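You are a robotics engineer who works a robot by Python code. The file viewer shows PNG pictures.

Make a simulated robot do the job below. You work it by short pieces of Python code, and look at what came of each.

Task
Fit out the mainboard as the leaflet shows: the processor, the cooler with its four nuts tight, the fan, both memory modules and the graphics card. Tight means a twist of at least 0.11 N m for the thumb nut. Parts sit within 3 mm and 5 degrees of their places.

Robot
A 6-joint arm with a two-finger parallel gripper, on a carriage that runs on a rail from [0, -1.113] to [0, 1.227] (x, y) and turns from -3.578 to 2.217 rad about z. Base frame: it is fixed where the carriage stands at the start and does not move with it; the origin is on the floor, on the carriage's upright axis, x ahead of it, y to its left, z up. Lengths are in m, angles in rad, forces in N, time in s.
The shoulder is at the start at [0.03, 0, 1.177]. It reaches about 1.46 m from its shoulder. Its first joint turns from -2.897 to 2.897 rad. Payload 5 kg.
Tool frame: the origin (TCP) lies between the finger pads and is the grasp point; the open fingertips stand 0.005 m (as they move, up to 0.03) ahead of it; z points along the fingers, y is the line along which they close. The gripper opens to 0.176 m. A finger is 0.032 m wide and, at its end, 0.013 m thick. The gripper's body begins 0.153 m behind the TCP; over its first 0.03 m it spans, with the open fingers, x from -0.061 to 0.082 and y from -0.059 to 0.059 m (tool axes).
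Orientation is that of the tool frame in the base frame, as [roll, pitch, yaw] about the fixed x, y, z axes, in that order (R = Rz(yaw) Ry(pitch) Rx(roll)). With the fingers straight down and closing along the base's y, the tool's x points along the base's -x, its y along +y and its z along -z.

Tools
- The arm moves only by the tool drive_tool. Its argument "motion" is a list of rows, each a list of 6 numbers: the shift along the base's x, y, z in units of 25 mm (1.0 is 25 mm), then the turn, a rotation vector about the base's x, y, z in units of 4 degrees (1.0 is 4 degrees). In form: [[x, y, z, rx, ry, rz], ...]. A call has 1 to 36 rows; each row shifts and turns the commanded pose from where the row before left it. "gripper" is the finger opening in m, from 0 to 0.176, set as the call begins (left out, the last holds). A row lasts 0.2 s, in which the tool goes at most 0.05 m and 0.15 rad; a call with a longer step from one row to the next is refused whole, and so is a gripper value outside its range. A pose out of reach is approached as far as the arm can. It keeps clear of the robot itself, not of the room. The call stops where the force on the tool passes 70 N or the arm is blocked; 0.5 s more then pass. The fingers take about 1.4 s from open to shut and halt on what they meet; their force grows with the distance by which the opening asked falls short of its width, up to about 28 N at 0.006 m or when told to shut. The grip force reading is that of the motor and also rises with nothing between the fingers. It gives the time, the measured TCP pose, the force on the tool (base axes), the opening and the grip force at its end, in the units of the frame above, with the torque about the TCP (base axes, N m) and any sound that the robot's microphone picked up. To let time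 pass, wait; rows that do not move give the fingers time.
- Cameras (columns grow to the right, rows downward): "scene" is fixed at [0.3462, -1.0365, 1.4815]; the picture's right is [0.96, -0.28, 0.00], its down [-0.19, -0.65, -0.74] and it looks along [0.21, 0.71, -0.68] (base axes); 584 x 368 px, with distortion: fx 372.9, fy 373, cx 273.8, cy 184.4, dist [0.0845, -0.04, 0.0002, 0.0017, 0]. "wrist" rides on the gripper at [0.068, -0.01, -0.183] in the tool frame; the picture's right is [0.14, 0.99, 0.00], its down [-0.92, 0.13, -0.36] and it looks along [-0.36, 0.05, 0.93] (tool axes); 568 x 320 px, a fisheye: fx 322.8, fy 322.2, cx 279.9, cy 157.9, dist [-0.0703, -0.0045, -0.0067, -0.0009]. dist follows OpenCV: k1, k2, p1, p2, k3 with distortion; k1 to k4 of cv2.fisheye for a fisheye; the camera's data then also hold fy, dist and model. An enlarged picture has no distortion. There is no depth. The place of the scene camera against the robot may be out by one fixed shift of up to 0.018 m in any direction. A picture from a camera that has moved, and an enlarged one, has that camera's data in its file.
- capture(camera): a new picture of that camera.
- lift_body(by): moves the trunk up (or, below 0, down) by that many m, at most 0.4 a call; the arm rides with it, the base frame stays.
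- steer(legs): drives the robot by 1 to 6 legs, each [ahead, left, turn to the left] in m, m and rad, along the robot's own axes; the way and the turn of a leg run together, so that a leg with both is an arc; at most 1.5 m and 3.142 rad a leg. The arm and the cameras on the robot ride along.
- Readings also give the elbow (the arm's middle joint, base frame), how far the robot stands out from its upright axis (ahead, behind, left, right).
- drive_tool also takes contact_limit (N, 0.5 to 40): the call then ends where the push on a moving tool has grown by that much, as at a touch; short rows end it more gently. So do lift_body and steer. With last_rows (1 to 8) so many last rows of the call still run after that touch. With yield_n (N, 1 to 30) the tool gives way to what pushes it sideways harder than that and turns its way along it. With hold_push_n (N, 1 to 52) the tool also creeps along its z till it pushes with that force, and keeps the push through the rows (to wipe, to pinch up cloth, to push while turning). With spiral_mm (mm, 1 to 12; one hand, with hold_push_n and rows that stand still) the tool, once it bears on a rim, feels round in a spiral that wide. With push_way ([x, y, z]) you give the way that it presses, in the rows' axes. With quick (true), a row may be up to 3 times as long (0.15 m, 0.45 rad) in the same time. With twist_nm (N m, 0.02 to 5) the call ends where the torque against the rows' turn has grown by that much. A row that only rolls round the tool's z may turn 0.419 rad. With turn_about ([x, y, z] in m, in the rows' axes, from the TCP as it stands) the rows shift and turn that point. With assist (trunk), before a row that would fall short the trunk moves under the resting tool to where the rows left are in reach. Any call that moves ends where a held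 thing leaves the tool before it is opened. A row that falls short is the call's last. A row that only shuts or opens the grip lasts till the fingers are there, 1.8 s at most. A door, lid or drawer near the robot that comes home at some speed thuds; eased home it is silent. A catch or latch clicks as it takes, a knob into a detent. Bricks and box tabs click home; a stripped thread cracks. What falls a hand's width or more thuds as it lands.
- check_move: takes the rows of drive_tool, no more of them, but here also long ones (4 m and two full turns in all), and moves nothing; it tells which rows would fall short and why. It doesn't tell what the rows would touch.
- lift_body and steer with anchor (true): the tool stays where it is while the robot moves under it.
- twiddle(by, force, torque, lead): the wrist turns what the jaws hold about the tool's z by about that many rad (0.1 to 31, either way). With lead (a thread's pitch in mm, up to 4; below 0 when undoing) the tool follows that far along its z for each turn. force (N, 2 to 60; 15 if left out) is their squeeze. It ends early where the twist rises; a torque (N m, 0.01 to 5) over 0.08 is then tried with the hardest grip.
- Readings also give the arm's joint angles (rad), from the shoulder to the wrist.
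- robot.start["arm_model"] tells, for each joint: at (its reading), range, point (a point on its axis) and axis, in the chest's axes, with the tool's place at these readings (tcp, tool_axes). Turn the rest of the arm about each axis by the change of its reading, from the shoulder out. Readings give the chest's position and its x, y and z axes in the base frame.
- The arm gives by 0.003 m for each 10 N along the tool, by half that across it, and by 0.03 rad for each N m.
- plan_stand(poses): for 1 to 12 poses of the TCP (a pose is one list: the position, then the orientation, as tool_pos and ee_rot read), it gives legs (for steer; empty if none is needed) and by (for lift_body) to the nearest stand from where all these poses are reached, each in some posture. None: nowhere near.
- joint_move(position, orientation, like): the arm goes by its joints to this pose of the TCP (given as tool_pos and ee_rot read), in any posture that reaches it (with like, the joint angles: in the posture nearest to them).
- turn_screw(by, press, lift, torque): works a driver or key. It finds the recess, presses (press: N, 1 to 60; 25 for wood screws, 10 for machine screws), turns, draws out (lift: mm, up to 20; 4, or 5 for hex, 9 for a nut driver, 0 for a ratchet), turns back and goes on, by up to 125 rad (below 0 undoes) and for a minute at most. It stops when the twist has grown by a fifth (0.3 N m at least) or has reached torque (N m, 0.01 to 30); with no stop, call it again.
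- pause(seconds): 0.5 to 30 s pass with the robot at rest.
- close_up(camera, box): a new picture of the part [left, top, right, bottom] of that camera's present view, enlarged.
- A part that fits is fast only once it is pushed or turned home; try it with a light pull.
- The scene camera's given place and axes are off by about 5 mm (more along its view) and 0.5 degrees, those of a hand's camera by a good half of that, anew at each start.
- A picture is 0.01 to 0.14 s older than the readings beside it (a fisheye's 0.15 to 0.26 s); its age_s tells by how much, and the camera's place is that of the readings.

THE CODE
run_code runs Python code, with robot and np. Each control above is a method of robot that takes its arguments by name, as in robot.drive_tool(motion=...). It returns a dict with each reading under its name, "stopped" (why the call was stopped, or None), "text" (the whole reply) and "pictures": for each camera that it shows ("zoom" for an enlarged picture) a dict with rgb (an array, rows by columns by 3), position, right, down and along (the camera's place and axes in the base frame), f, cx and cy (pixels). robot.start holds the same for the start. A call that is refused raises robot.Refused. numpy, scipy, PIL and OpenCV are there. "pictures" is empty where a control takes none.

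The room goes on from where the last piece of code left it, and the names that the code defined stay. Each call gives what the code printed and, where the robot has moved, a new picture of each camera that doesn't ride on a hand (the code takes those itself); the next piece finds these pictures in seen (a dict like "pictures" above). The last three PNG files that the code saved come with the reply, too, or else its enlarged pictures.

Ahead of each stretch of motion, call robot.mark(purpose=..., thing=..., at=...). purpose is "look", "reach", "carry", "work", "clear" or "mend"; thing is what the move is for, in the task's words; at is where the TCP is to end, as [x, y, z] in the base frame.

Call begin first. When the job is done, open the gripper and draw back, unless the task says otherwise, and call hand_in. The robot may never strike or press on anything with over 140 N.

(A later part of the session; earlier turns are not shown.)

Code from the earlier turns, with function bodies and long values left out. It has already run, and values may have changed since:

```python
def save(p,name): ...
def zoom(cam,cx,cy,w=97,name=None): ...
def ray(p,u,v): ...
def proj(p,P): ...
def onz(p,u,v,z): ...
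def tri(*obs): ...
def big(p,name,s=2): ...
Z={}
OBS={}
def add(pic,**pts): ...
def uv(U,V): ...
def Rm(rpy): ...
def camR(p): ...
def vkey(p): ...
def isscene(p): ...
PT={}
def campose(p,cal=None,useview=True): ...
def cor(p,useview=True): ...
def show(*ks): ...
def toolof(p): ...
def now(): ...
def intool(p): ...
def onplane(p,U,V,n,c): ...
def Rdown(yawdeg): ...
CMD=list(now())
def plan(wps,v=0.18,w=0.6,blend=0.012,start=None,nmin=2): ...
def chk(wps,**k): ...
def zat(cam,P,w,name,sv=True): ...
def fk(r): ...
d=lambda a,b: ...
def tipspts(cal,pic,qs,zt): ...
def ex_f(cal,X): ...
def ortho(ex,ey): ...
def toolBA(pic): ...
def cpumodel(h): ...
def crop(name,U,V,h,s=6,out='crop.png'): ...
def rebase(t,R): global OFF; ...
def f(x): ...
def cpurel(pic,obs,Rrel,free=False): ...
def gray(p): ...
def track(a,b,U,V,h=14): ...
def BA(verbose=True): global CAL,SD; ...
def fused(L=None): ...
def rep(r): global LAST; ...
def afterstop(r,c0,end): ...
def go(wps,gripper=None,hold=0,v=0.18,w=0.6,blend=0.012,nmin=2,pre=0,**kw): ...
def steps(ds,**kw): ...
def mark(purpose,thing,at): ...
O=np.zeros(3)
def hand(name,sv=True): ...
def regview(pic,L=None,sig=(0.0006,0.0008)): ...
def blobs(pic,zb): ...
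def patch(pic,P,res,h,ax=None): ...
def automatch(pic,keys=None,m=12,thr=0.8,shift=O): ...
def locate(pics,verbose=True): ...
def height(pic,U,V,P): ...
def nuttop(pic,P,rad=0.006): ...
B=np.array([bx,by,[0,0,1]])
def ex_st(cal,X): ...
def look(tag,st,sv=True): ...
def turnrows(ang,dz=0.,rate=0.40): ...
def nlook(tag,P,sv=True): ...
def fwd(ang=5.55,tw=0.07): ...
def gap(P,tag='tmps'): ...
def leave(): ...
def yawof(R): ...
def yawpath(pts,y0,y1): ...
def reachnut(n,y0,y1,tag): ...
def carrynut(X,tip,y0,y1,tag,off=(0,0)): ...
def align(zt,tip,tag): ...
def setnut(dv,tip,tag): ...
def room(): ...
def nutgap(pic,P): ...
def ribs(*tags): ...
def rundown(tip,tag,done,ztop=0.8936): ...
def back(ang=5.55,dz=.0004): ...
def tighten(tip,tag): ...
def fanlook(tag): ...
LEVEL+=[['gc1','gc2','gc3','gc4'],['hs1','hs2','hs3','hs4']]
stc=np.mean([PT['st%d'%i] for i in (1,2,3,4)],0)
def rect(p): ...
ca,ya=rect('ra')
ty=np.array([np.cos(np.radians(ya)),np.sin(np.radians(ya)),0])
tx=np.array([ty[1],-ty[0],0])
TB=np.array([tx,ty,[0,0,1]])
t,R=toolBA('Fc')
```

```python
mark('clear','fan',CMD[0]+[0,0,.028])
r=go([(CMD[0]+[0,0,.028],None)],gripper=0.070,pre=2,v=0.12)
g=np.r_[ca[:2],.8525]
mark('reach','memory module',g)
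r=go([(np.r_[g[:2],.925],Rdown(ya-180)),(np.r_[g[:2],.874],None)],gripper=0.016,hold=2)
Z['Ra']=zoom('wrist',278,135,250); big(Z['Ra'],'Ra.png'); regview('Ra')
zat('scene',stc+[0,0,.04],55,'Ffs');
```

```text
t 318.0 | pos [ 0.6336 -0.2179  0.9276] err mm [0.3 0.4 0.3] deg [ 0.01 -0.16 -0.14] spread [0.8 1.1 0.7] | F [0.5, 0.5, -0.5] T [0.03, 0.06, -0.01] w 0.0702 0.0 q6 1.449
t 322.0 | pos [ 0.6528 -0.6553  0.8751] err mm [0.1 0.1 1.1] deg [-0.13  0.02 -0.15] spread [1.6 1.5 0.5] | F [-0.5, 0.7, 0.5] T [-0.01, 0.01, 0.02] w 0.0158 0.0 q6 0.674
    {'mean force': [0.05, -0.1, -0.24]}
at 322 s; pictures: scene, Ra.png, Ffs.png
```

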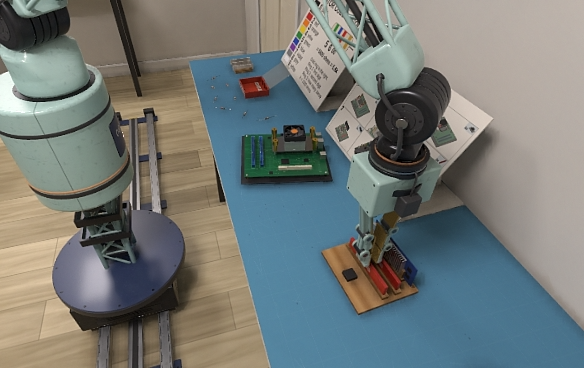

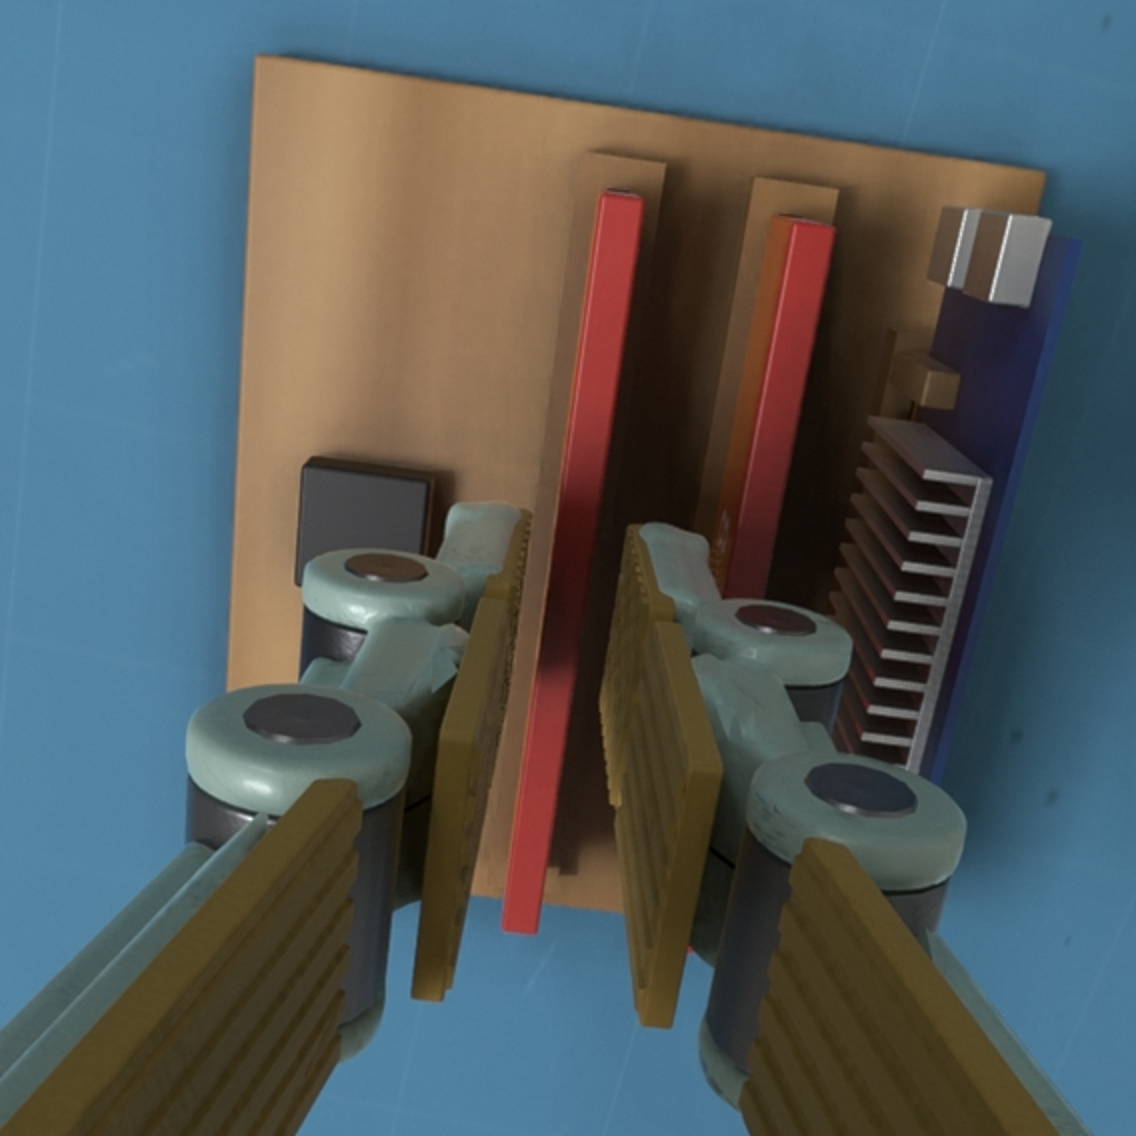

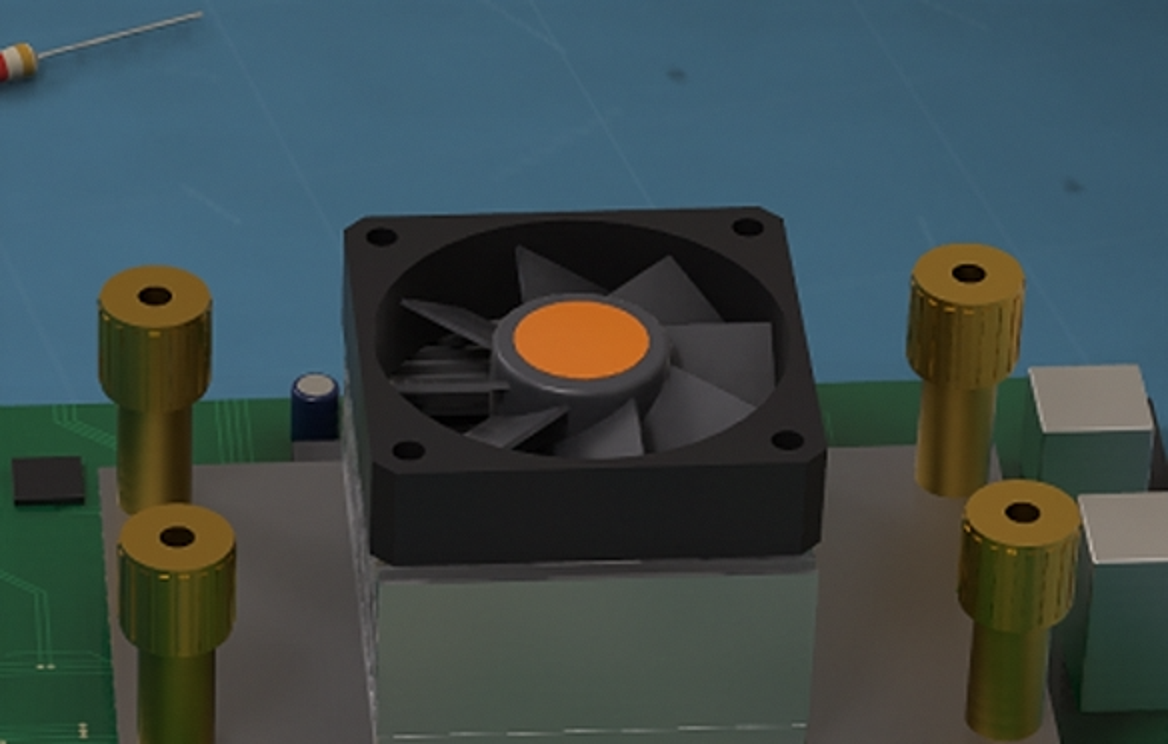

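```python
add('Ra',ra4=(601,193),ra3=(643,198),ra1=(503,930),ra2=(536,933),rb4=(791,221),rb3=(834,227),t1=(256,57),gc4=(1069,238),gc3=(1082,240),hs4=(924,470),hs3=(991,478))
t,R=locate(['Ra']); X=R.T@(ca-t); print(X,R.T@ty)
dy=np.degrees(np.arctan2((R.T@ty)[1],(R.T@ty)[0])); print(dy)
assert abs(X[1])<.002
r=go([(CMD[0]+R@[X[0],X[1],X[2]-.0115],Rdown(ya-180-dy))],v=0.05,contact_limit=6)
if not r['stopped']:
    r=steps([O,O],gripper=0.0)
    Z['Rb']=zoom('wrist',278,135,250)
    mark('carry','memory module',rect('mb')[0]+[0,0,.038])
    r=go([(CMD[0]+[0,0,.03],None),(CMD[0]+[-.005,.01,.085],None),([.625,-.54,.95],Rdown(ya-180))],v=0.12,hold=1)
    Z['Rc']=zoom('wrist',278,135,250); big(Z['Rc'],'Rc.png'); regview('Rc')
    zat('scene',CMD[0]-[0,0,.035],75,'Rcs');
```

```text
located [ 0.6529 -0.6544  0.8746] vs cmd mm [0.17 0.93 0.62] deg [-0.11  0.   -0.21] rms px 0.81 11
[-0.0008 -0.0002  0.0336] [ 1.     -0.0036 -0.002 ]
-0.20542212711537478
t 323.6 | pos [ 0.6531 -0.6555  0.8528] err mm [0.5 0.8 0.9] deg [-0.11  0.07  0.12] spread [1.5 1.  0.4] | F [-0.3, -0.3, 0.2] T [0.01, -0.04, 0.02] w 0.0158 0.0 q6 0.665
t 324.6 | pos [ 0.6531 -0.6555  0.8528] err mm [0.5 0.8 0.9] deg [-0.11  0.07  0.12] spread [1.4 1.  0.5] | F [0.4, -1.3, -0.1] T [0.01, 0.01, 0.0] w 0.0067 27.6 q6 0.665
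    {'mean force': [0.44, -0.07, 0.3]}
t 327.3 | pos [ 0.6248 -0.5387  0.9506] err mm [-0.2  1.3  0.6] deg [ 0.14 -0.08 -0.08] spread [2.  1.9 1.4] | F [0.1, -0.3, 0.0] T [0.0, 0.04, 0.01] w 0.0067 27.6 q6 0.74
at 327 s; pictures: scene, Rc.png, Rcs.png
```

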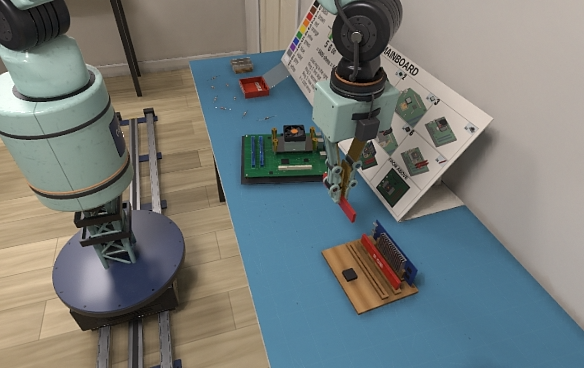

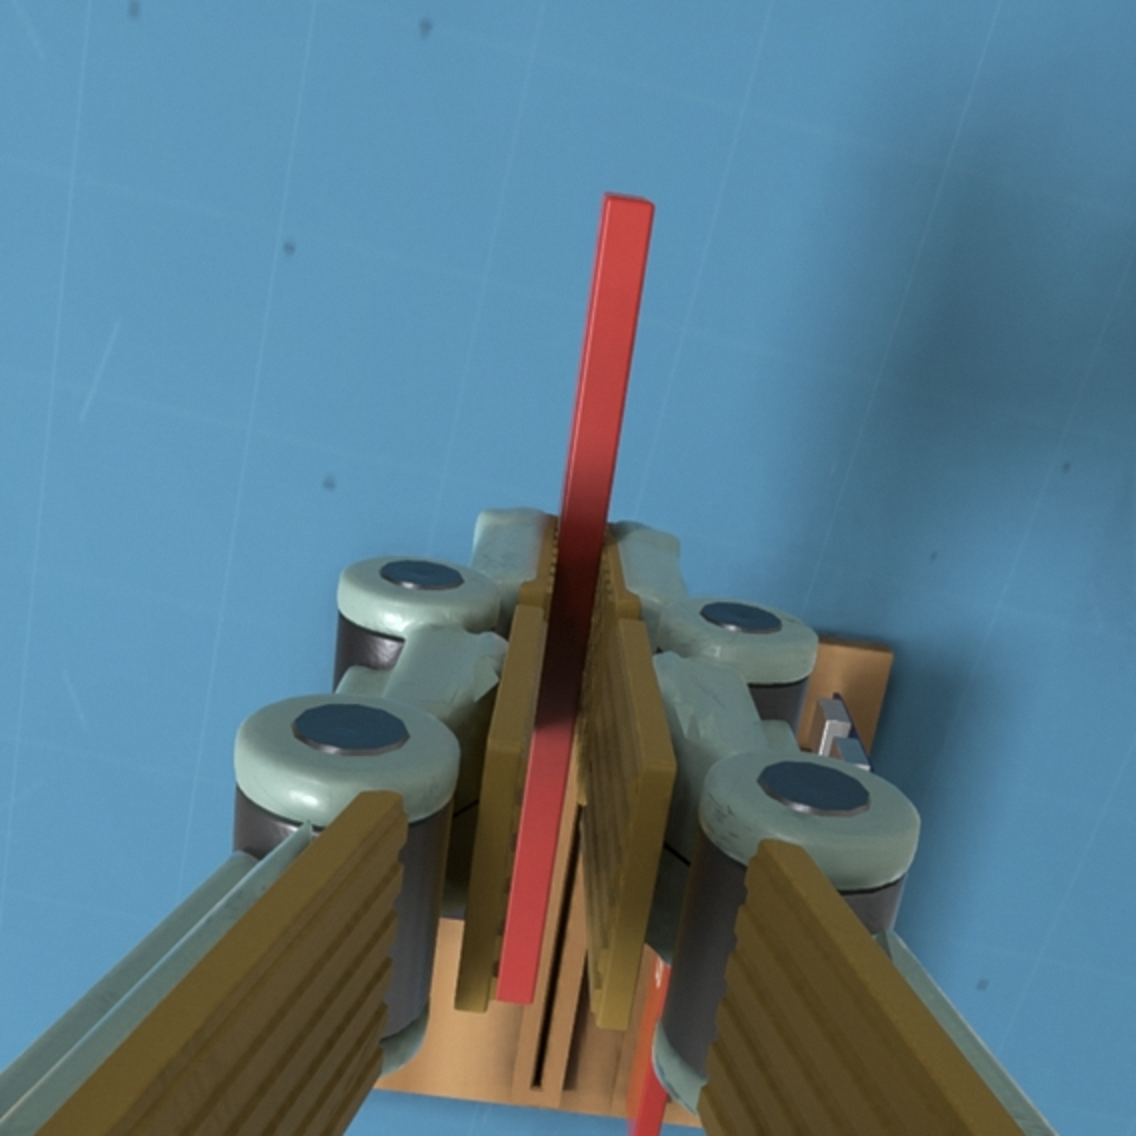

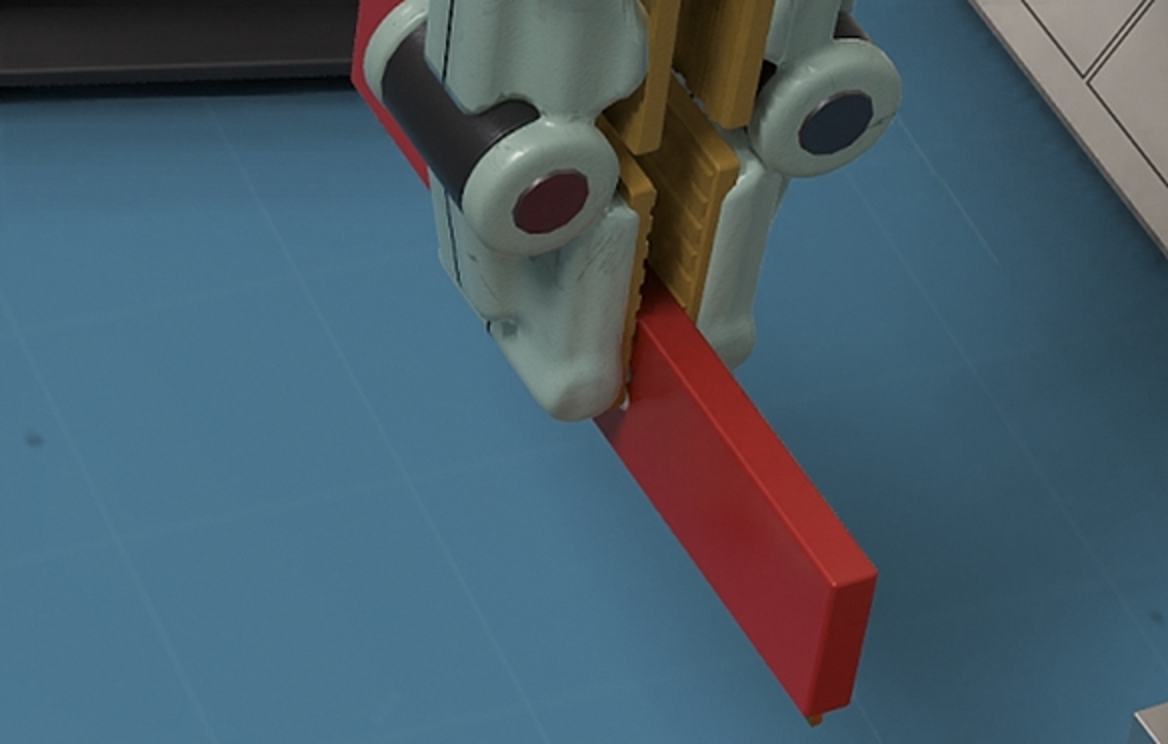

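```python
zat('scene',ca-[0,0,.027],85,'Rg'); crop('Rcs',810,690,50,8)
```

```text
at 327 s; pictures: Rg.png, crop.png
```

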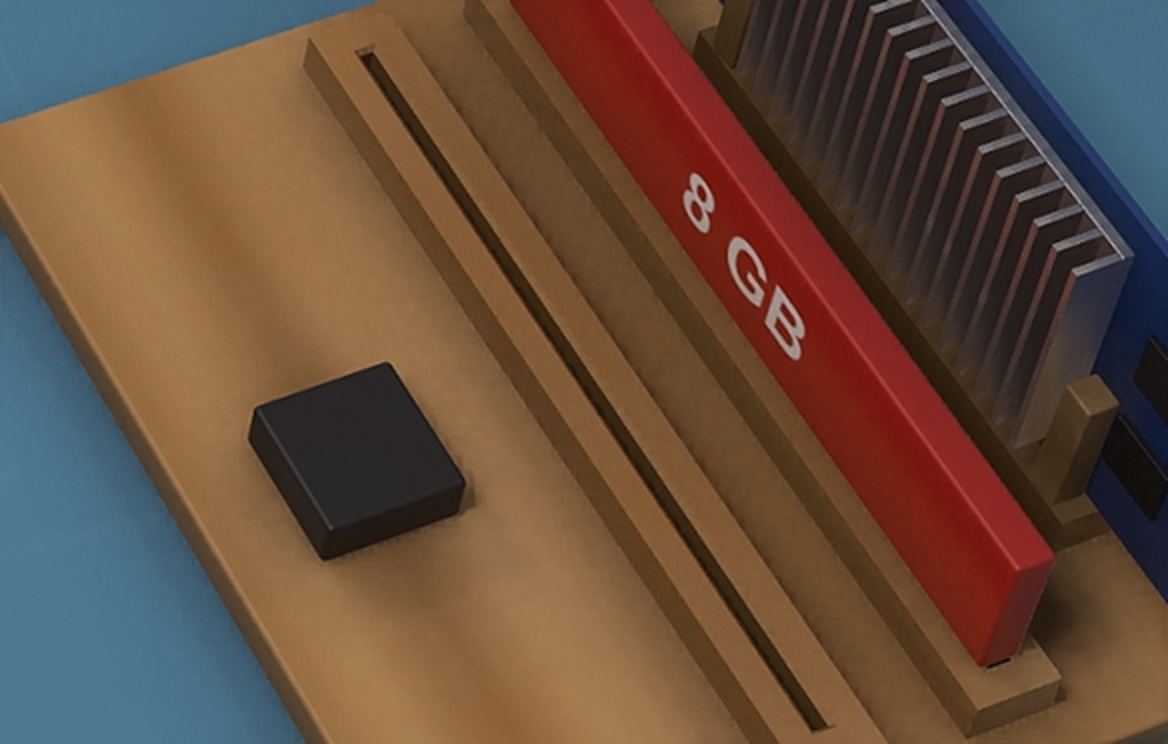

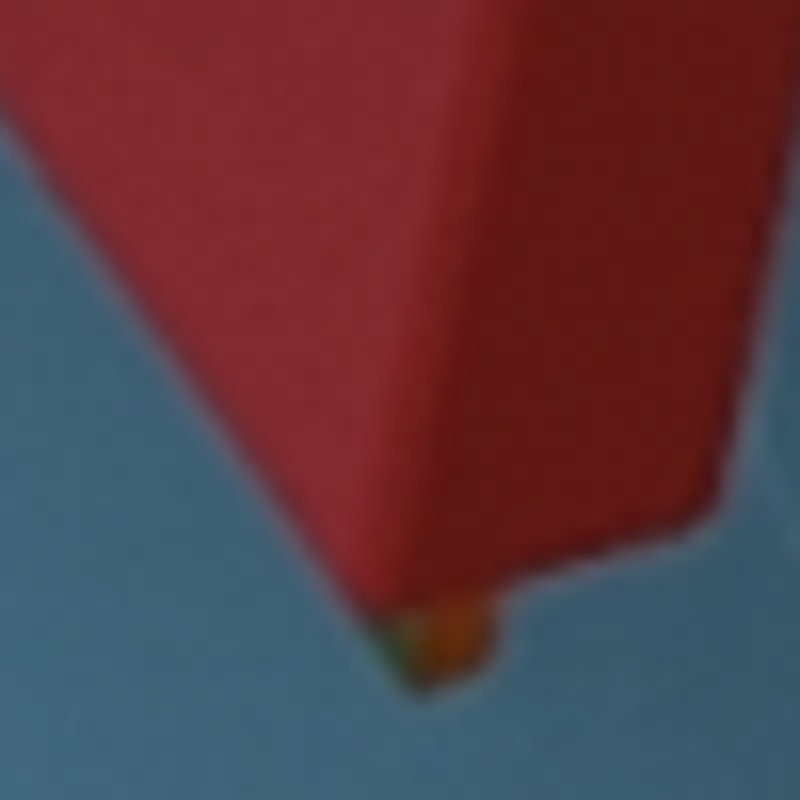

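```python
r=go([([.565,-.36,.95],Rdown(-60))],hold=1)
zat('scene',CMD[0]-[0,0,.03],70,'Rds');
```

```text
t 329.5 | pos [ 0.5654 -0.3589  0.9497] err mm [ 0.4  1.1 -0.3] deg [ 0.14 -0.14  0.03] spread [1.3 1.4 1. ] | F [-0.7, 1.3, -0.4] T [0.0, -0.01, 0.03] w 0.0067 27.3 q6 0.45
at 330 s; pictures: scene, Rds.png
```

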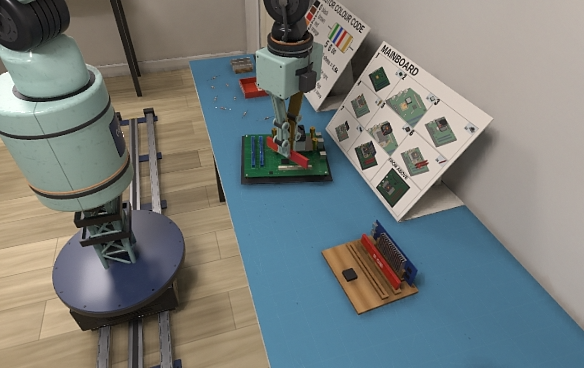

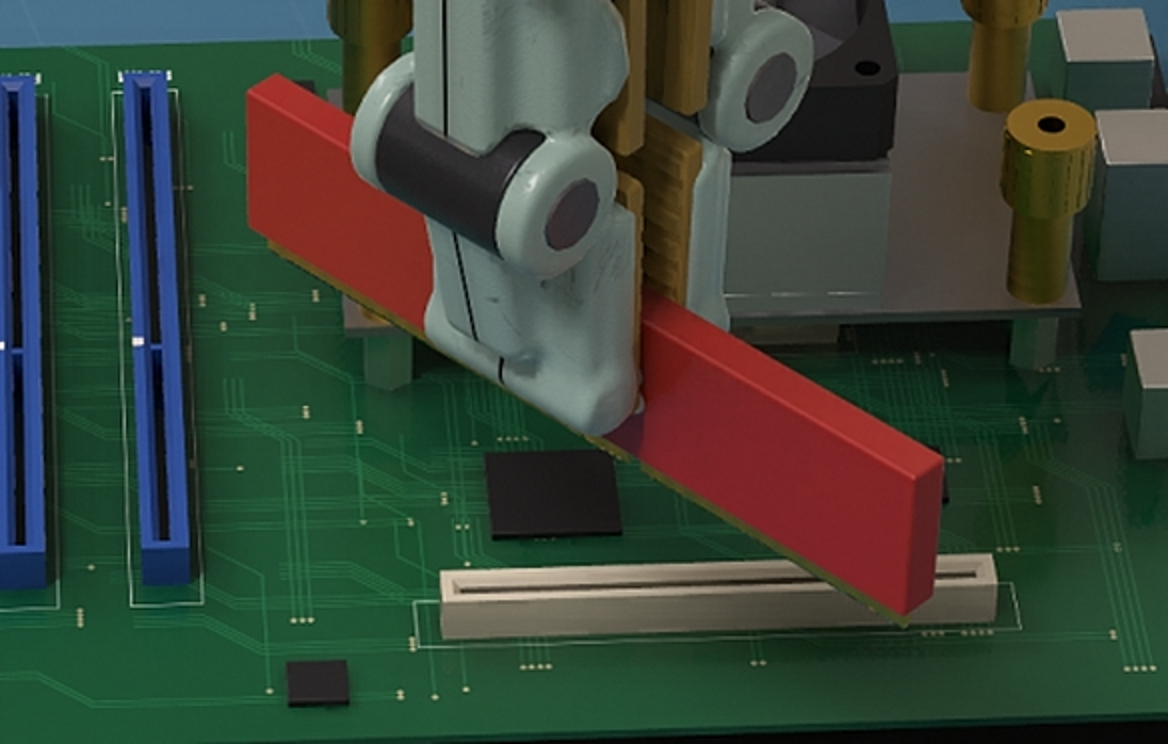

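```python
print(CMD)
p=Z['Rds']
R=CMD[1]; t=CMD[0]
for x in (-0.0665,-0.012,0,0.012,0.0665):
    P=t+R@np.array([x,0,0.042])
    print(x, 2*np.array(proj(cor(p),P))+.5)
crop('Rds',635,465,120,4)
```

```text
[array([ 0.565, -0.36 ,  0.95 ]), array([[-0.5  ,  0.866,  0.   ],
       [ 0.866,  0.5  ,  0.   ],
       [ 0.   ,  0.   , -1.   ]])]
-0.0665 [[915.1863 635.3881]]
-0.012 [[634.8587 468.7951]]
0 [[575.3924 433.4555]]
0.012 [[516.7058 398.5793]]
0.0665 [[259.5743 245.7712]]
at 330 s; pictures: crop.png
```

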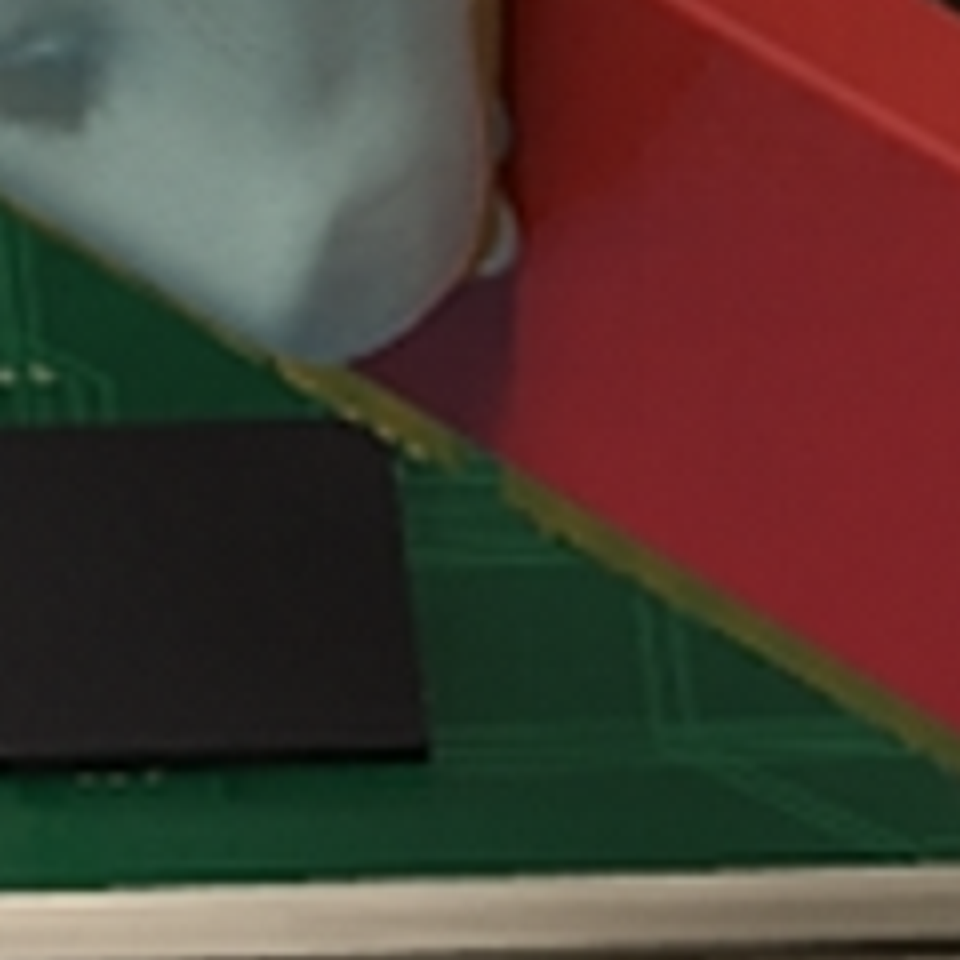

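```python
show()
print(rect('mb'),rect('ma'))
Z['S0']=zoom('scene',330,170,200); big(Z['S0'],'S0.png')
big(Z['Rc'],'Rc.png')
```

```text
9 -0.4545  0.8067] [0.0002 0.0003 0.0008]
c4 [ 0.4911 -0.4265  0.8067] [0.0002 0.0003 0.0008]
s1 [ 0.4362 -0.4862  0.8   ] [0.0002 0.0003 0.0008]
s2 [ 0.4745 -0.4354  0.8   ] [0.0002 0.0003 0.0008]
s3 [ 0.4805 -0.422   0.8   ] [0.0002 0.0003 0.0008]
s4 [ 0.4955 -0.4161  0.8   ] [0.0002 0.0003 0.0008]
s5 [ 0.4978 -0.4008  0.8   ] [0.0002 0.0003 0.0008]
s6 [ 0.5413 -0.4198  0.8   ] [0.0002 0.0003 0.0008]
s7 [ 0.5699 -0.4525  0.8   ] [0.0002 0.0003 0.0008]
s8 [ 0.589  -0.4275  0.8   ] [0.0003 0.0003 0.0008]
s9 [ 0.5665 -0.5617  0.8   ] [0.0003 0.0003 0.0008]
ft1 [ 0.4551 -0.5108  0.8358] [0.0003 0.0003 0.0008]
ft4 [ 0.4785 -0.4582  0.8358] [0.0002 0.0003 0.0008]
ft3 [ 0.5398 -0.4854  0.8357] [0.0003 0.0003 0.0008]
f1 [ 0.4596 -0.6965  0.8147] [0.0003 0.0003 0.0008]
f2 [ 0.4842 -0.6529  0.8147] [0.0003 0.0003 0.0008]
f3 [ 0.5278 -0.6774  0.8147] [0.0003 0.0003 0.0008]
fh [ 0.4936 -0.687   0.8142] [0.0003 0.0003 0.0008]
u1 [ 0.4632 -0.6986  0.8174] [0.0003 0.0003 0.0008]
u2 [ 0.4317 -0.7163  0.8067] [0.0003 0.0003 0.0008]
k1 [ 0.6058 -0.2354  0.8281] [0.0002 0.0002 0.0008]
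k2 [ 0.6506 -0.2456  0.8281] [0.0002 0.0002 0.0008]
k3 [ 0.6609 -0.201   0.8281] [0.0002 0.0003 0.0008]
k4 [ 0.6161 -0.1908  0.8281] [0.0002 0.0003 0.0008]
g4 [ 0.5636 -0.2955  0.83  ] [0.0002 0.0002 0.0008]
g3 [ 0.6528 -0.3159  0.83  ] [0.0002 0.0002 0.0008]
g2 [ 0.651  -0.3234  0.8301] [0.0002 0.0002 0.0008]
g1 [ 0.5619 -0.3031  0.8302] [0.0002 0.0002 0.0008]
ch4 [ 0.5817 -0.2597  0.8233] [0.0002 0.0002 0.0008]
ch3 [ 0.603  -0.2643  0.8233] [0.0002 0.0002 0.0008]
ch2 [ 0.5983 -0.2858  0.8233] [0.0002 0.0002 0.0008]
ch1 [ 0.577  -0.281   0.8233] [0.0002 0.0002 0.0008]
t1 [ 0.5811 -0.5818  0.8061] [0.0003 0.0003 0.0008]
ra1 [ 0.6559 -0.7214  0.8411] [0.0004 0.0003 0.0008]
ra4 [ 0.6434 -0.5898  0.841 ] [0.0003 0.0003 0.0008]
rb1 [ 0.6856 -0.7187  0.841 ] [0.0004 0.0003 0.0008]
rb4 [ 0.6733 -0.5868  0.841 ] [0.0003 0.0003 0.0008]
gc1 [ 0.7173 -0.7196  0.8733] [0.0004 0.0004 0.0008]
h4 [ 0.4946 -0.4357  0.8067] [0.0003 0.0003 0.0008]
ft2 [ 0.5163 -0.5382  0.8358] [0.0003 0.0003 0.0008]
f4 [ 0.5032 -0.7211  0.8147] [0.0003 0.0003 0.0008]
u3 [ 0.4514 -0.7477  0.8009] [0.0004 0.0004 0.001 ]
tr1 [ 0.4693 -0.7331  0.8117] [0.0003 0.0003 0.0008]
tr2 [ 0.4762 -0.7292  0.8139] [0.0003 0.0003 0.0008]
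tr3 [ 0.4718 -0.7226  0.8154] [0.0003 0.0003 0.0008]
v3 [ 0.4519 -0.7438  0.8062] [0.0004 0.0005 0.0012]
v2 [ 0.4368 -0.718   0.8088] [0.0004 0.0007 0.0014]
v1 [ 0.4613 -0.7044  0.8183] [0.0004 0.0006 0.0012]
v4 [ 0.4765 -0.73    0.815 ] [0.0004 0.0005 0.0011]
scr2 [ 0.4734 -0.2994  0.8226] [0.0003 0.0009 0.001 ]
wa [ 0.5074 -0.217   0.8301] [0.0002 0.0002 0.0008]
wb [ 0.5308 -0.2223  0.83  ] [0.0002 0.0002 0.0008]
U2 [ 0.4271 -0.7282  0.8005] [0.0003 0.0004 0.0009]
U1 [ 0.4522 -0.6999  0.8005] [0.0003 0.0004 0.0009]
T1 [ 0.4686 -0.7311  0.8036] [0.0003 0.0003 0.0009]
T2 [ 0.474  -0.7251  0.8036] [0.0003 0.0003 0.0009]
T3 [ 0.4679 -0.7197  0.8035] [0.0003 0.0003 0.0009]
F1 [ 0.4597 -0.696   0.8147] [0.0003 0.0003 0.0008]
F4 [ 0.5031 -0.7207  0.8147] [0.0003 0.0003 0.0008]
F2 [ 0.4844 -0.6527  0.8147] [0.0003 0.0003 0.0008]
F3 [ 0.5278 -0.6773  0.8147] [0.0003 0.0003 0.0008]
U3 [ 0.4553 -0.753   0.8005] [0.0003 0.0004 0.0009]
i2 [ 0.6483 -0.2421  0.828 ] [0.0002 0.0002 0.0008]
i1 [ 0.6094 -0.2331  0.828 ] [0.0002 0.0002 0.0008]
o2 [ 0.646  -0.2386  0.8265] [0.0002 0.0002 0.0008]
o1 [ 0.6129 -0.231   0.8265] [0.0002 0.0002 0.0008]
q2 [ 0.6527 -0.2492  0.822 ] [0.0002 0.0002 0.0008]
q1 [ 0.6022 -0.2376  0.822 ] [0.0002 0.0002 0.0008]
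o4 [ 0.6206 -0.1984  0.8265] [0.0003 0.0004 0.0008]
q4 [ 0.6138 -0.1871  0.822 ] [0.0002 0.0003 0.0008]
st1 [ 0.5726 -0.2329  0.8348] [0.0002 0.0002 0.0008]
st2 [ 0.6815 -0.258   0.8348] [0.0002 0.0002 0.0008]
st3 [ 0.694  -0.2033  0.8349] [0.0002 0.0003 0.0008]
wg [ 0.6382 -0.3133  0.8301] [0.0002 0.0002 0.0008]
mb2 [ 0.5255 -0.2781  0.8298] [0.0002 0.0002 0.0008]
mb1 [ 0.5176 -0.2764  0.8298] [0.0002 0.0003 0.0008]
ma2 [ 0.502  -0.2728  0.8298] [0.0002 0.0003 0.0008]
ma1 [ 0.4941 -0.2711  0.8298] [0.0002 0.0003 0.0008]
ma3 [ 0.5322 -0.1407  0.8298] [0.0003 0.0003 0.0008]
ma4 [ 0.5245 -0.1392  0.8298] [0.0003 0.0003 0.0008]
i3 [ 0.657  -0.2032  0.828 ] [0.0003 0.0003 0.0008]
i4 [ 0.6183 -0.1944  0.8281] [0.0002 0.0003 0.0008]
o3 [ 0.6535 -0.206   0.8265] [0.0003 0.0005 0.0008]
st4 [ 0.5851 -0.1782  0.8348] [0.0002 0.0003 0.0008]
mb3 [ 0.5556 -0.1462  0.8298] [0.0003 0.0003 0.0008]
mb4 [ 0.5478 -0.1445  0.8298] [0.0003 0.0003 0.0008]
via0 [ 0.6101 -0.323   0.822 ] [0.0002 0.0002 0.0008]
via1 [ 0.5566 -0.3168  0.822 ] [0.0002 0.0002 0.0008]
via2 [ 0.5747 -0.314   0.822 ] [0.0002 0.0002 0.0008]
via3 [ 0.6597 -0.3066  0.822 ] [0.0002 0.0002 0.0008]
via4 [ 0.6358 -0.2934  0.822 ] [0.0002 0.0002 0.0008]
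via5 [ 0.6237 -0.2902  0.822 ] [0.0002 0.0002 0.0008]
via6 [ 0.5713 -0.2858  0.822 ] [0.0002 0.0002 0.0008]
via7 [ 0.6305 -0.2788  0.822 ] [0.0002 0.0002 0.0008]
via8 [ 0.5652 -0.2728  0.822 ] [0.0002 0.0002 0.0008]
via9 [ 0.5903 -0.2562  0.822 ] [0.0002 0.0002 0.0008]
via10 [ 0.6652 -0.2599  0.822 ] [0.0002 0.0002 0.0008]
via11 [ 0.5639 -0.2456  0.822 ] [0.0002 0.0002 0.0008]
via12 [ 0.6135 -0.2438  0.822 ] [0.0002 0.0002 0.0008]
via13 [ 0.6695 -0.2943  0.822 ] [0.0002 0.0002 0.0008]
via14 [ 0.6738 -0.2759  0.822 ] [0.0002 0.0002 0.0008]
via15 [ 0.697  -0.2636  0.822 ] [0.0002 0.0002 0.0008]
via16 [ 0.6971 -0.2359  0.822 ] [0.0002 0.0002 0.0008]
via17 [ 0.686  -0.2287  0.822 ] [0.0002 0.0002 0.0008]
via18 [ 0.5413 -0.251   0.822 ] [0.0002 0.0002 0.0008]
via19 [ 0.571 -0.219  0.822] [0.0002 0.0002 0.0008]
via20 [ 0.5985 -0.219   0.822 ] [0.0002 0.0002 0.0008]
via21 [ 0.5487 -0.212   0.822 ] [0.0002 0.0002 0.0008]
via22 [ 0.5665 -0.208   0.822 ] [0.0002 0.0002 0.0008]
via23 [ 0.5408 -0.2923  0.822 ] [0.0002 0.0002 0.0008]
via24 [ 0.5057 -0.2817  0.822 ] [0.0002 0.0002 0.0008]
via25 [ 0.5107 -0.2696  0.822 ] [0.0002 0.0002 0.0008]
H1 [ 0.5738 -0.2341  0.8524] [0.0002 0.0002 0.0008]
H4 [ 0.5863 -0.1794  0.8524] [0.0002 0.0003 0.0008]
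H2 [ 0.683  -0.2592  0.8523] [0.0003 0.0003 0.0008]
H3 [ 0.6954 -0.2046  0.8524] [0.0003 0.0003 0.0008]
tip1 [ 0.5726 -0.2329  0.8453] [0.0002 0.0002 0.0008]
tip2 [ 0.6815 -0.258   0.8454] [0.0002 0.0002 0.0008]
tip4 [ 0.5851 -0.1782  0.8452] [0.0002 0.0002 0.0008]
pin1 [ 0.6035 -0.2364  0.873 ] [0.0002 0.0003 0.0008]
pin2 [ 0.652  -0.2474  0.873 ] [0.0002 0.0003 0.0008]
pin4 [ 0.6145 -0.1875  0.873 ] [0.0003 0.0003 0.0008]
pin3 [ 0.6633 -0.1988  0.873 ] [0.0002 0.0003 0.0008]
tip3 [ 0.694  -0.2033  0.8453] [0.0002 0.0003 0.0008]
G4 [ 0.6136 -0.1886  0.8908] [0.0002 0.0003 0.0008]
G3 [ 0.6622 -0.1998  0.8908] [0.0002 0.0003 0.0008]
G1 [ 0.6023 -0.2372  0.8908] [0.0002 0.0002 0.0008]
G2 [ 0.6509 -0.2484  0.8908] [0.0002 0.0002 0.0008]
N4 [ 0.5852 -0.1784  0.8711] [0.0002 0.0003 0.0008]
FT4 [ 0.6127 -0.178   0.8659] [0.0002 0.0003 0.0008]
FT3 [ 0.6692 -0.1908  0.8659] [0.0002 0.0003 0.0008]
N3 [ 0.6944 -0.2032  0.871 ] [0.0003 0.0003 0.0008]
P1 [ 0.603  -0.2365  0.873 ] [0.0003 0.0004 0.0008]
P2 [ 0.6518 -0.2476  0.873 ] [0.0003 0.0004 0.0008]
P3 [ 0.6631 -0.1989  0.873 ] [0.0003 0.0004 0.0008]
P4 [ 0.6144 -0.1877  0.873 ] [0.0003 0.0004 0.0008]
ra2 [ 0.6619 -0.721   0.841 ] [0.0004 0.0003 0.0008]
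rb2 [ 0.6918 -0.7181  0.841 ] [0.0004 0.0003 0.0008]
gc2 [ 0.7188 -0.7194  0.8732] [0.0004 0.0004 0.0008]
hs1 [ 0.7038 -0.6906  0.8674] [0.0004 0.0003 0.0008]
hs2 [ 0.714  -0.6899  0.8674] [0.0004 0.0003 0.0008]
ra1b [ 0.656  -0.7215  0.8157] [0.0004 0.0003 0.0008]
gcb [ 0.7185 -0.7196  0.8152] [0.0004 0.0004 0.0008]
ra3 [ 0.6498 -0.5892  0.841 ] [0.0003 0.0003 0.0008]
rb3 [ 0.6795 -0.5867  0.841 ] [0.0003 0.0004 0.0008]
gc3 [ 0.7057 -0.5802  0.8732] [0.0004 0.0004 0.0008]
gc4 [ 0.7042 -0.5802  0.8732] [0.0004 0.0004 0.0008]
hs3 [ 0.7069 -0.6145  0.8674] [0.0004 0.0004 0.0008]
hs4 [ 0.697  -0.6154  0.8674] [0.0004 0.0004 0.0008]
(array([ 0.5366, -0.2113,  0.8298]), np.float64(77.1144102538462)) (array([ 0.5132, -0.2059,  0.8298]), np.float64(77.08917455451157))
at 330 s; pictures: S0.png, Rc.png
```

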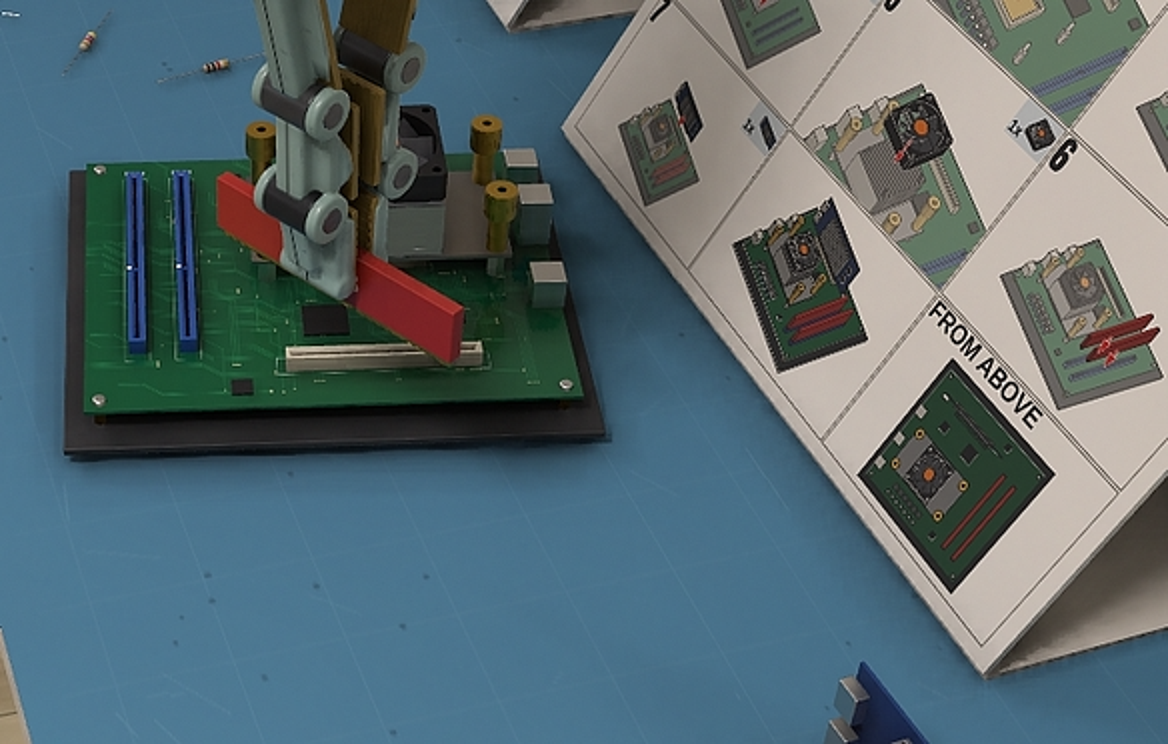

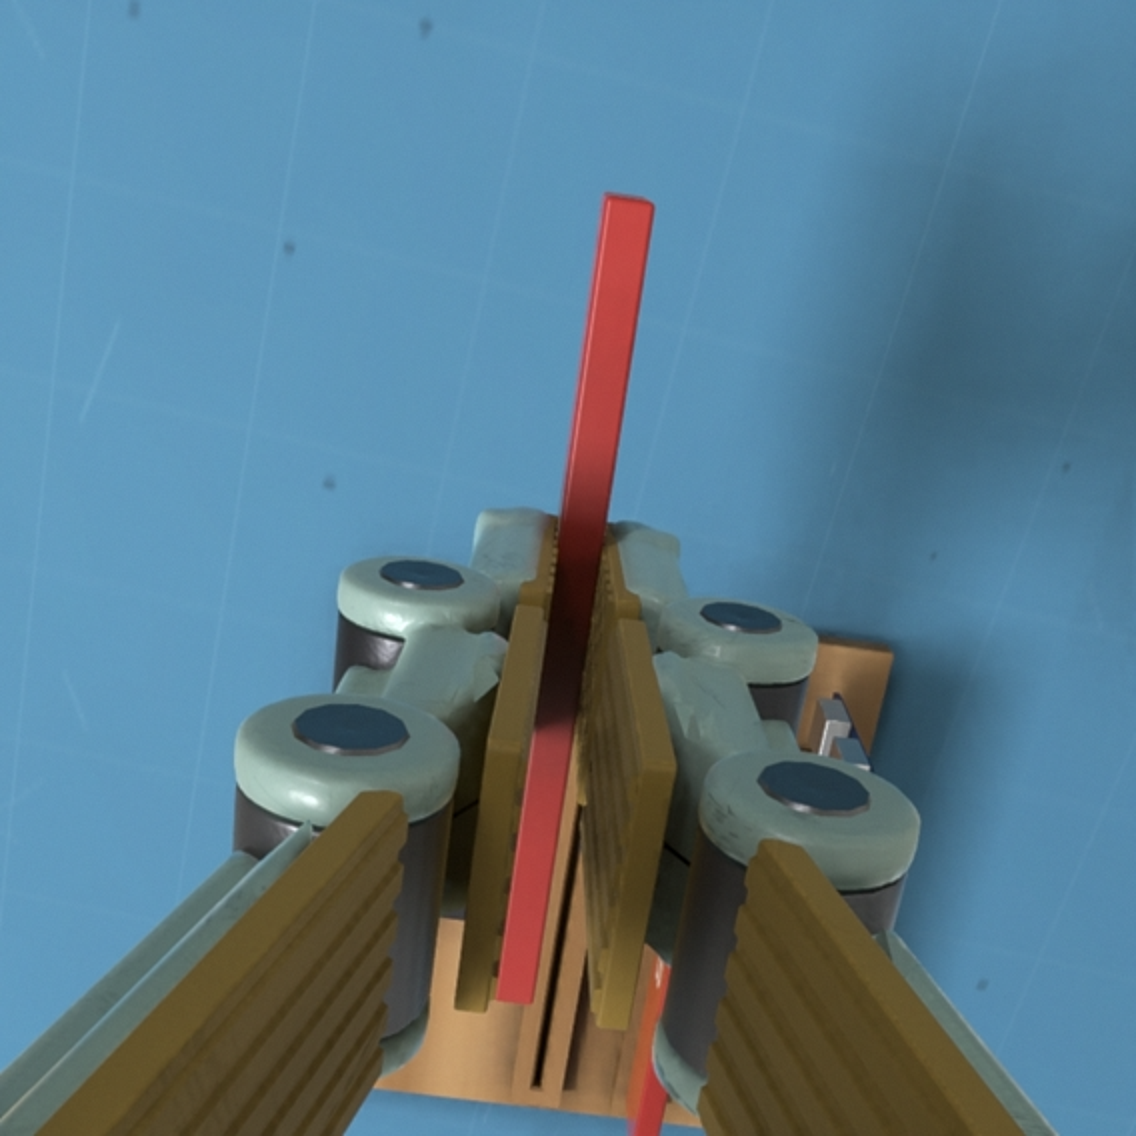

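```python
cb,yb=rect('mb'); Yb=yb-180
mark('carry','memory module',[cb[0],cb[1],0.867])
wps=[(np.array([0.535,-0.228,0.928]),Rdown(Yb)),(np.array([cb[0],cb[1],0.903]),None),(np.array([cb[0],cb[1],0.878]),None)]
r=go(wps,hold=3)
Z['M1']=zoom('wrist',280,120,300); regview('M1'); big(Z['M1'],'M1.png')
Z['M1b']=zoom('wrist',278,135,250)
automatch('M1')
zat('scene',cb+[0,0,0.01],70,'M1s')
```

```text
t 332.4 | pos [ 0.5365 -0.2106  0.8787] err mm [-0.1  0.7  0.7] deg [0.24 0.03 0.28] spread [2.4 1.2 1.9] | F [-0.2, 0.1, -0.3] T [0.02, -0.02, 0.03] w 0.0067 27.6 q6 1.372
    {'mean force': [0.05, 0.08, -0.35]}
M1 matched 6 of 6 median shift mm [-0.4964  0.0353  0.    ]
at 332 s; pictures: scene, M1.png, M1s.png
```

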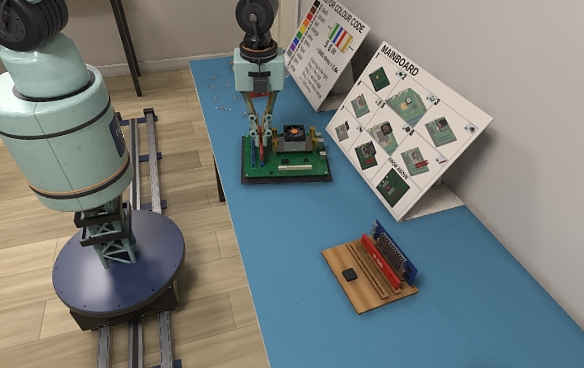

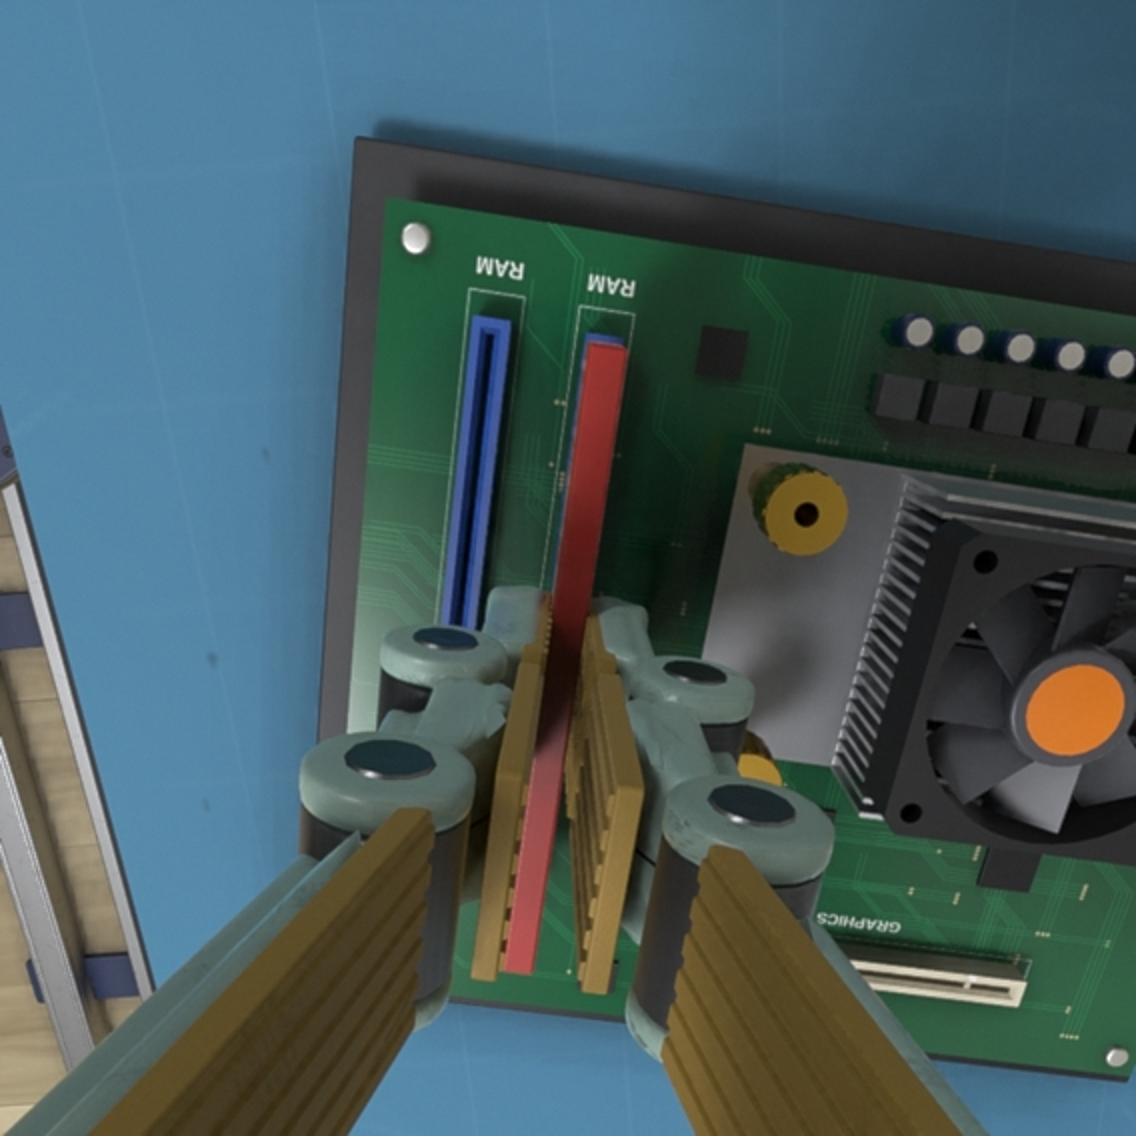

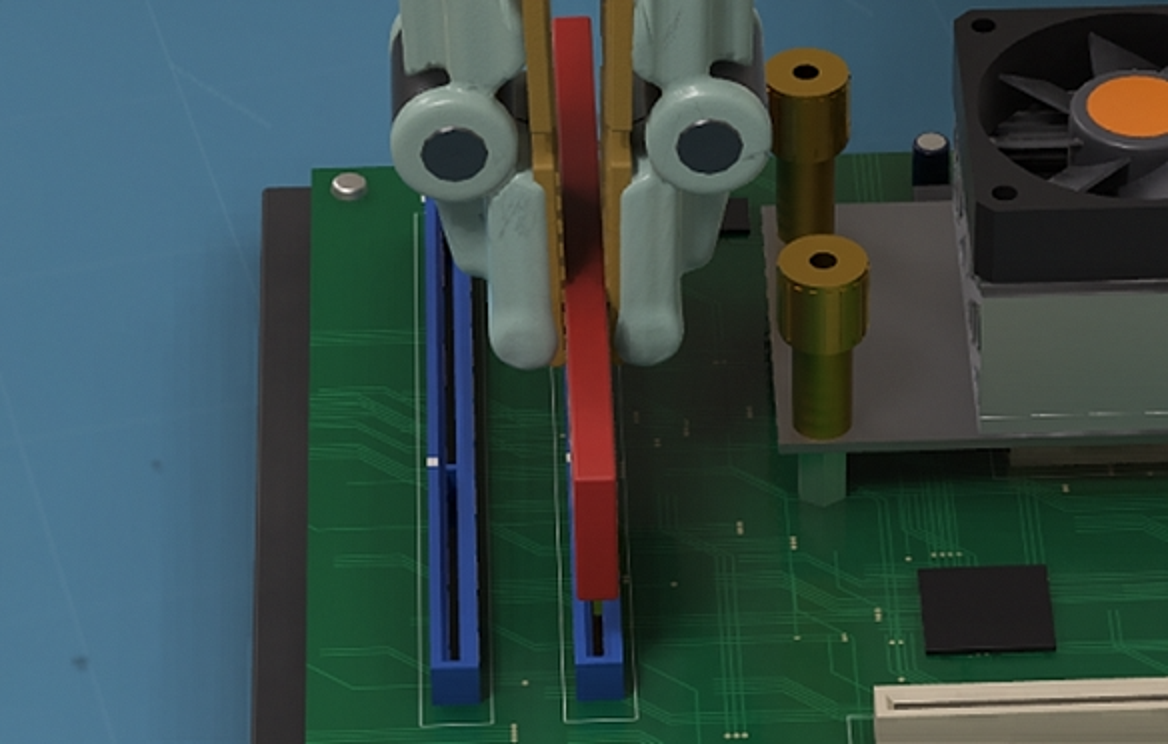

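```python
add('M1',ma4=(473,316),ma3=(512,320))
t,R=locate(['M1'])
# module corners by triangulation
m={}
for n,(a,b) in dict(fl=((585,343),(553,17)),fr=((627,347),(590,17)),nl=((504,970),(574,478)),nr=((532,973),(616,478))).items():
    m[n]=tri((cor('M1'),*uv(*a)),(cor('M1s'),*uv(*b)))
    P=m[n][0] if isinstance(m[n],tuple) else m[n]
    print(n,m[n],'board rel',np.round(1e3*(np.array(B)@(P-cb)),2) , np.round(1e3*(np.array(B).T@(P-cb)),2),'tool',np.round(1e3*R.T@(P-t),2))
print(B)
zat('scene',PT['mb1']+[0.004,0,0.006],30,'M1z')
```

```text
located [ 0.5366 -0.2105  0.88  ] vs cmd mm [-0.01  0.78  1.96] deg [ 0.29 -0.01  0.27] rms px 161.12 12
fl (array([ 0.5473, -0.1458,  0.8681]), [0.0007, 0.0007]) board rel [-4.12 66.2  38.33] [24.96 61.45 38.33] tool [65.4  -3.67 12.17]
fr (array([ 0.5543, -0.147 ,  0.8676]), [0.0002, 0.0002]) board rel [ 2.92 66.6  37.85] [31.48 58.76 37.85] tool [65.76  3.37 12.64]
nl (array([ 0.5188, -0.2754,  0.8679]), [0.0, 0.0]) board rel [ -3.17 -66.45  38.15] [-31.64 -58.52  38.15] tool [-67.26  -3.23  11.69]
nr (array([ 0.5251, -0.2769,  0.8677]), [0.0002, 0.0002]) board rel [  3.38 -66.51  37.92] [-25.77 -61.41  37.92] tool [-67.35   3.31  11.91]
[[ 0.975  -0.2221  0.    ]
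 [ 0.2221  0.975   0.    ]
 [ 0.      0.      1.    ]]
at 332 s; pictures: M1z.png
```

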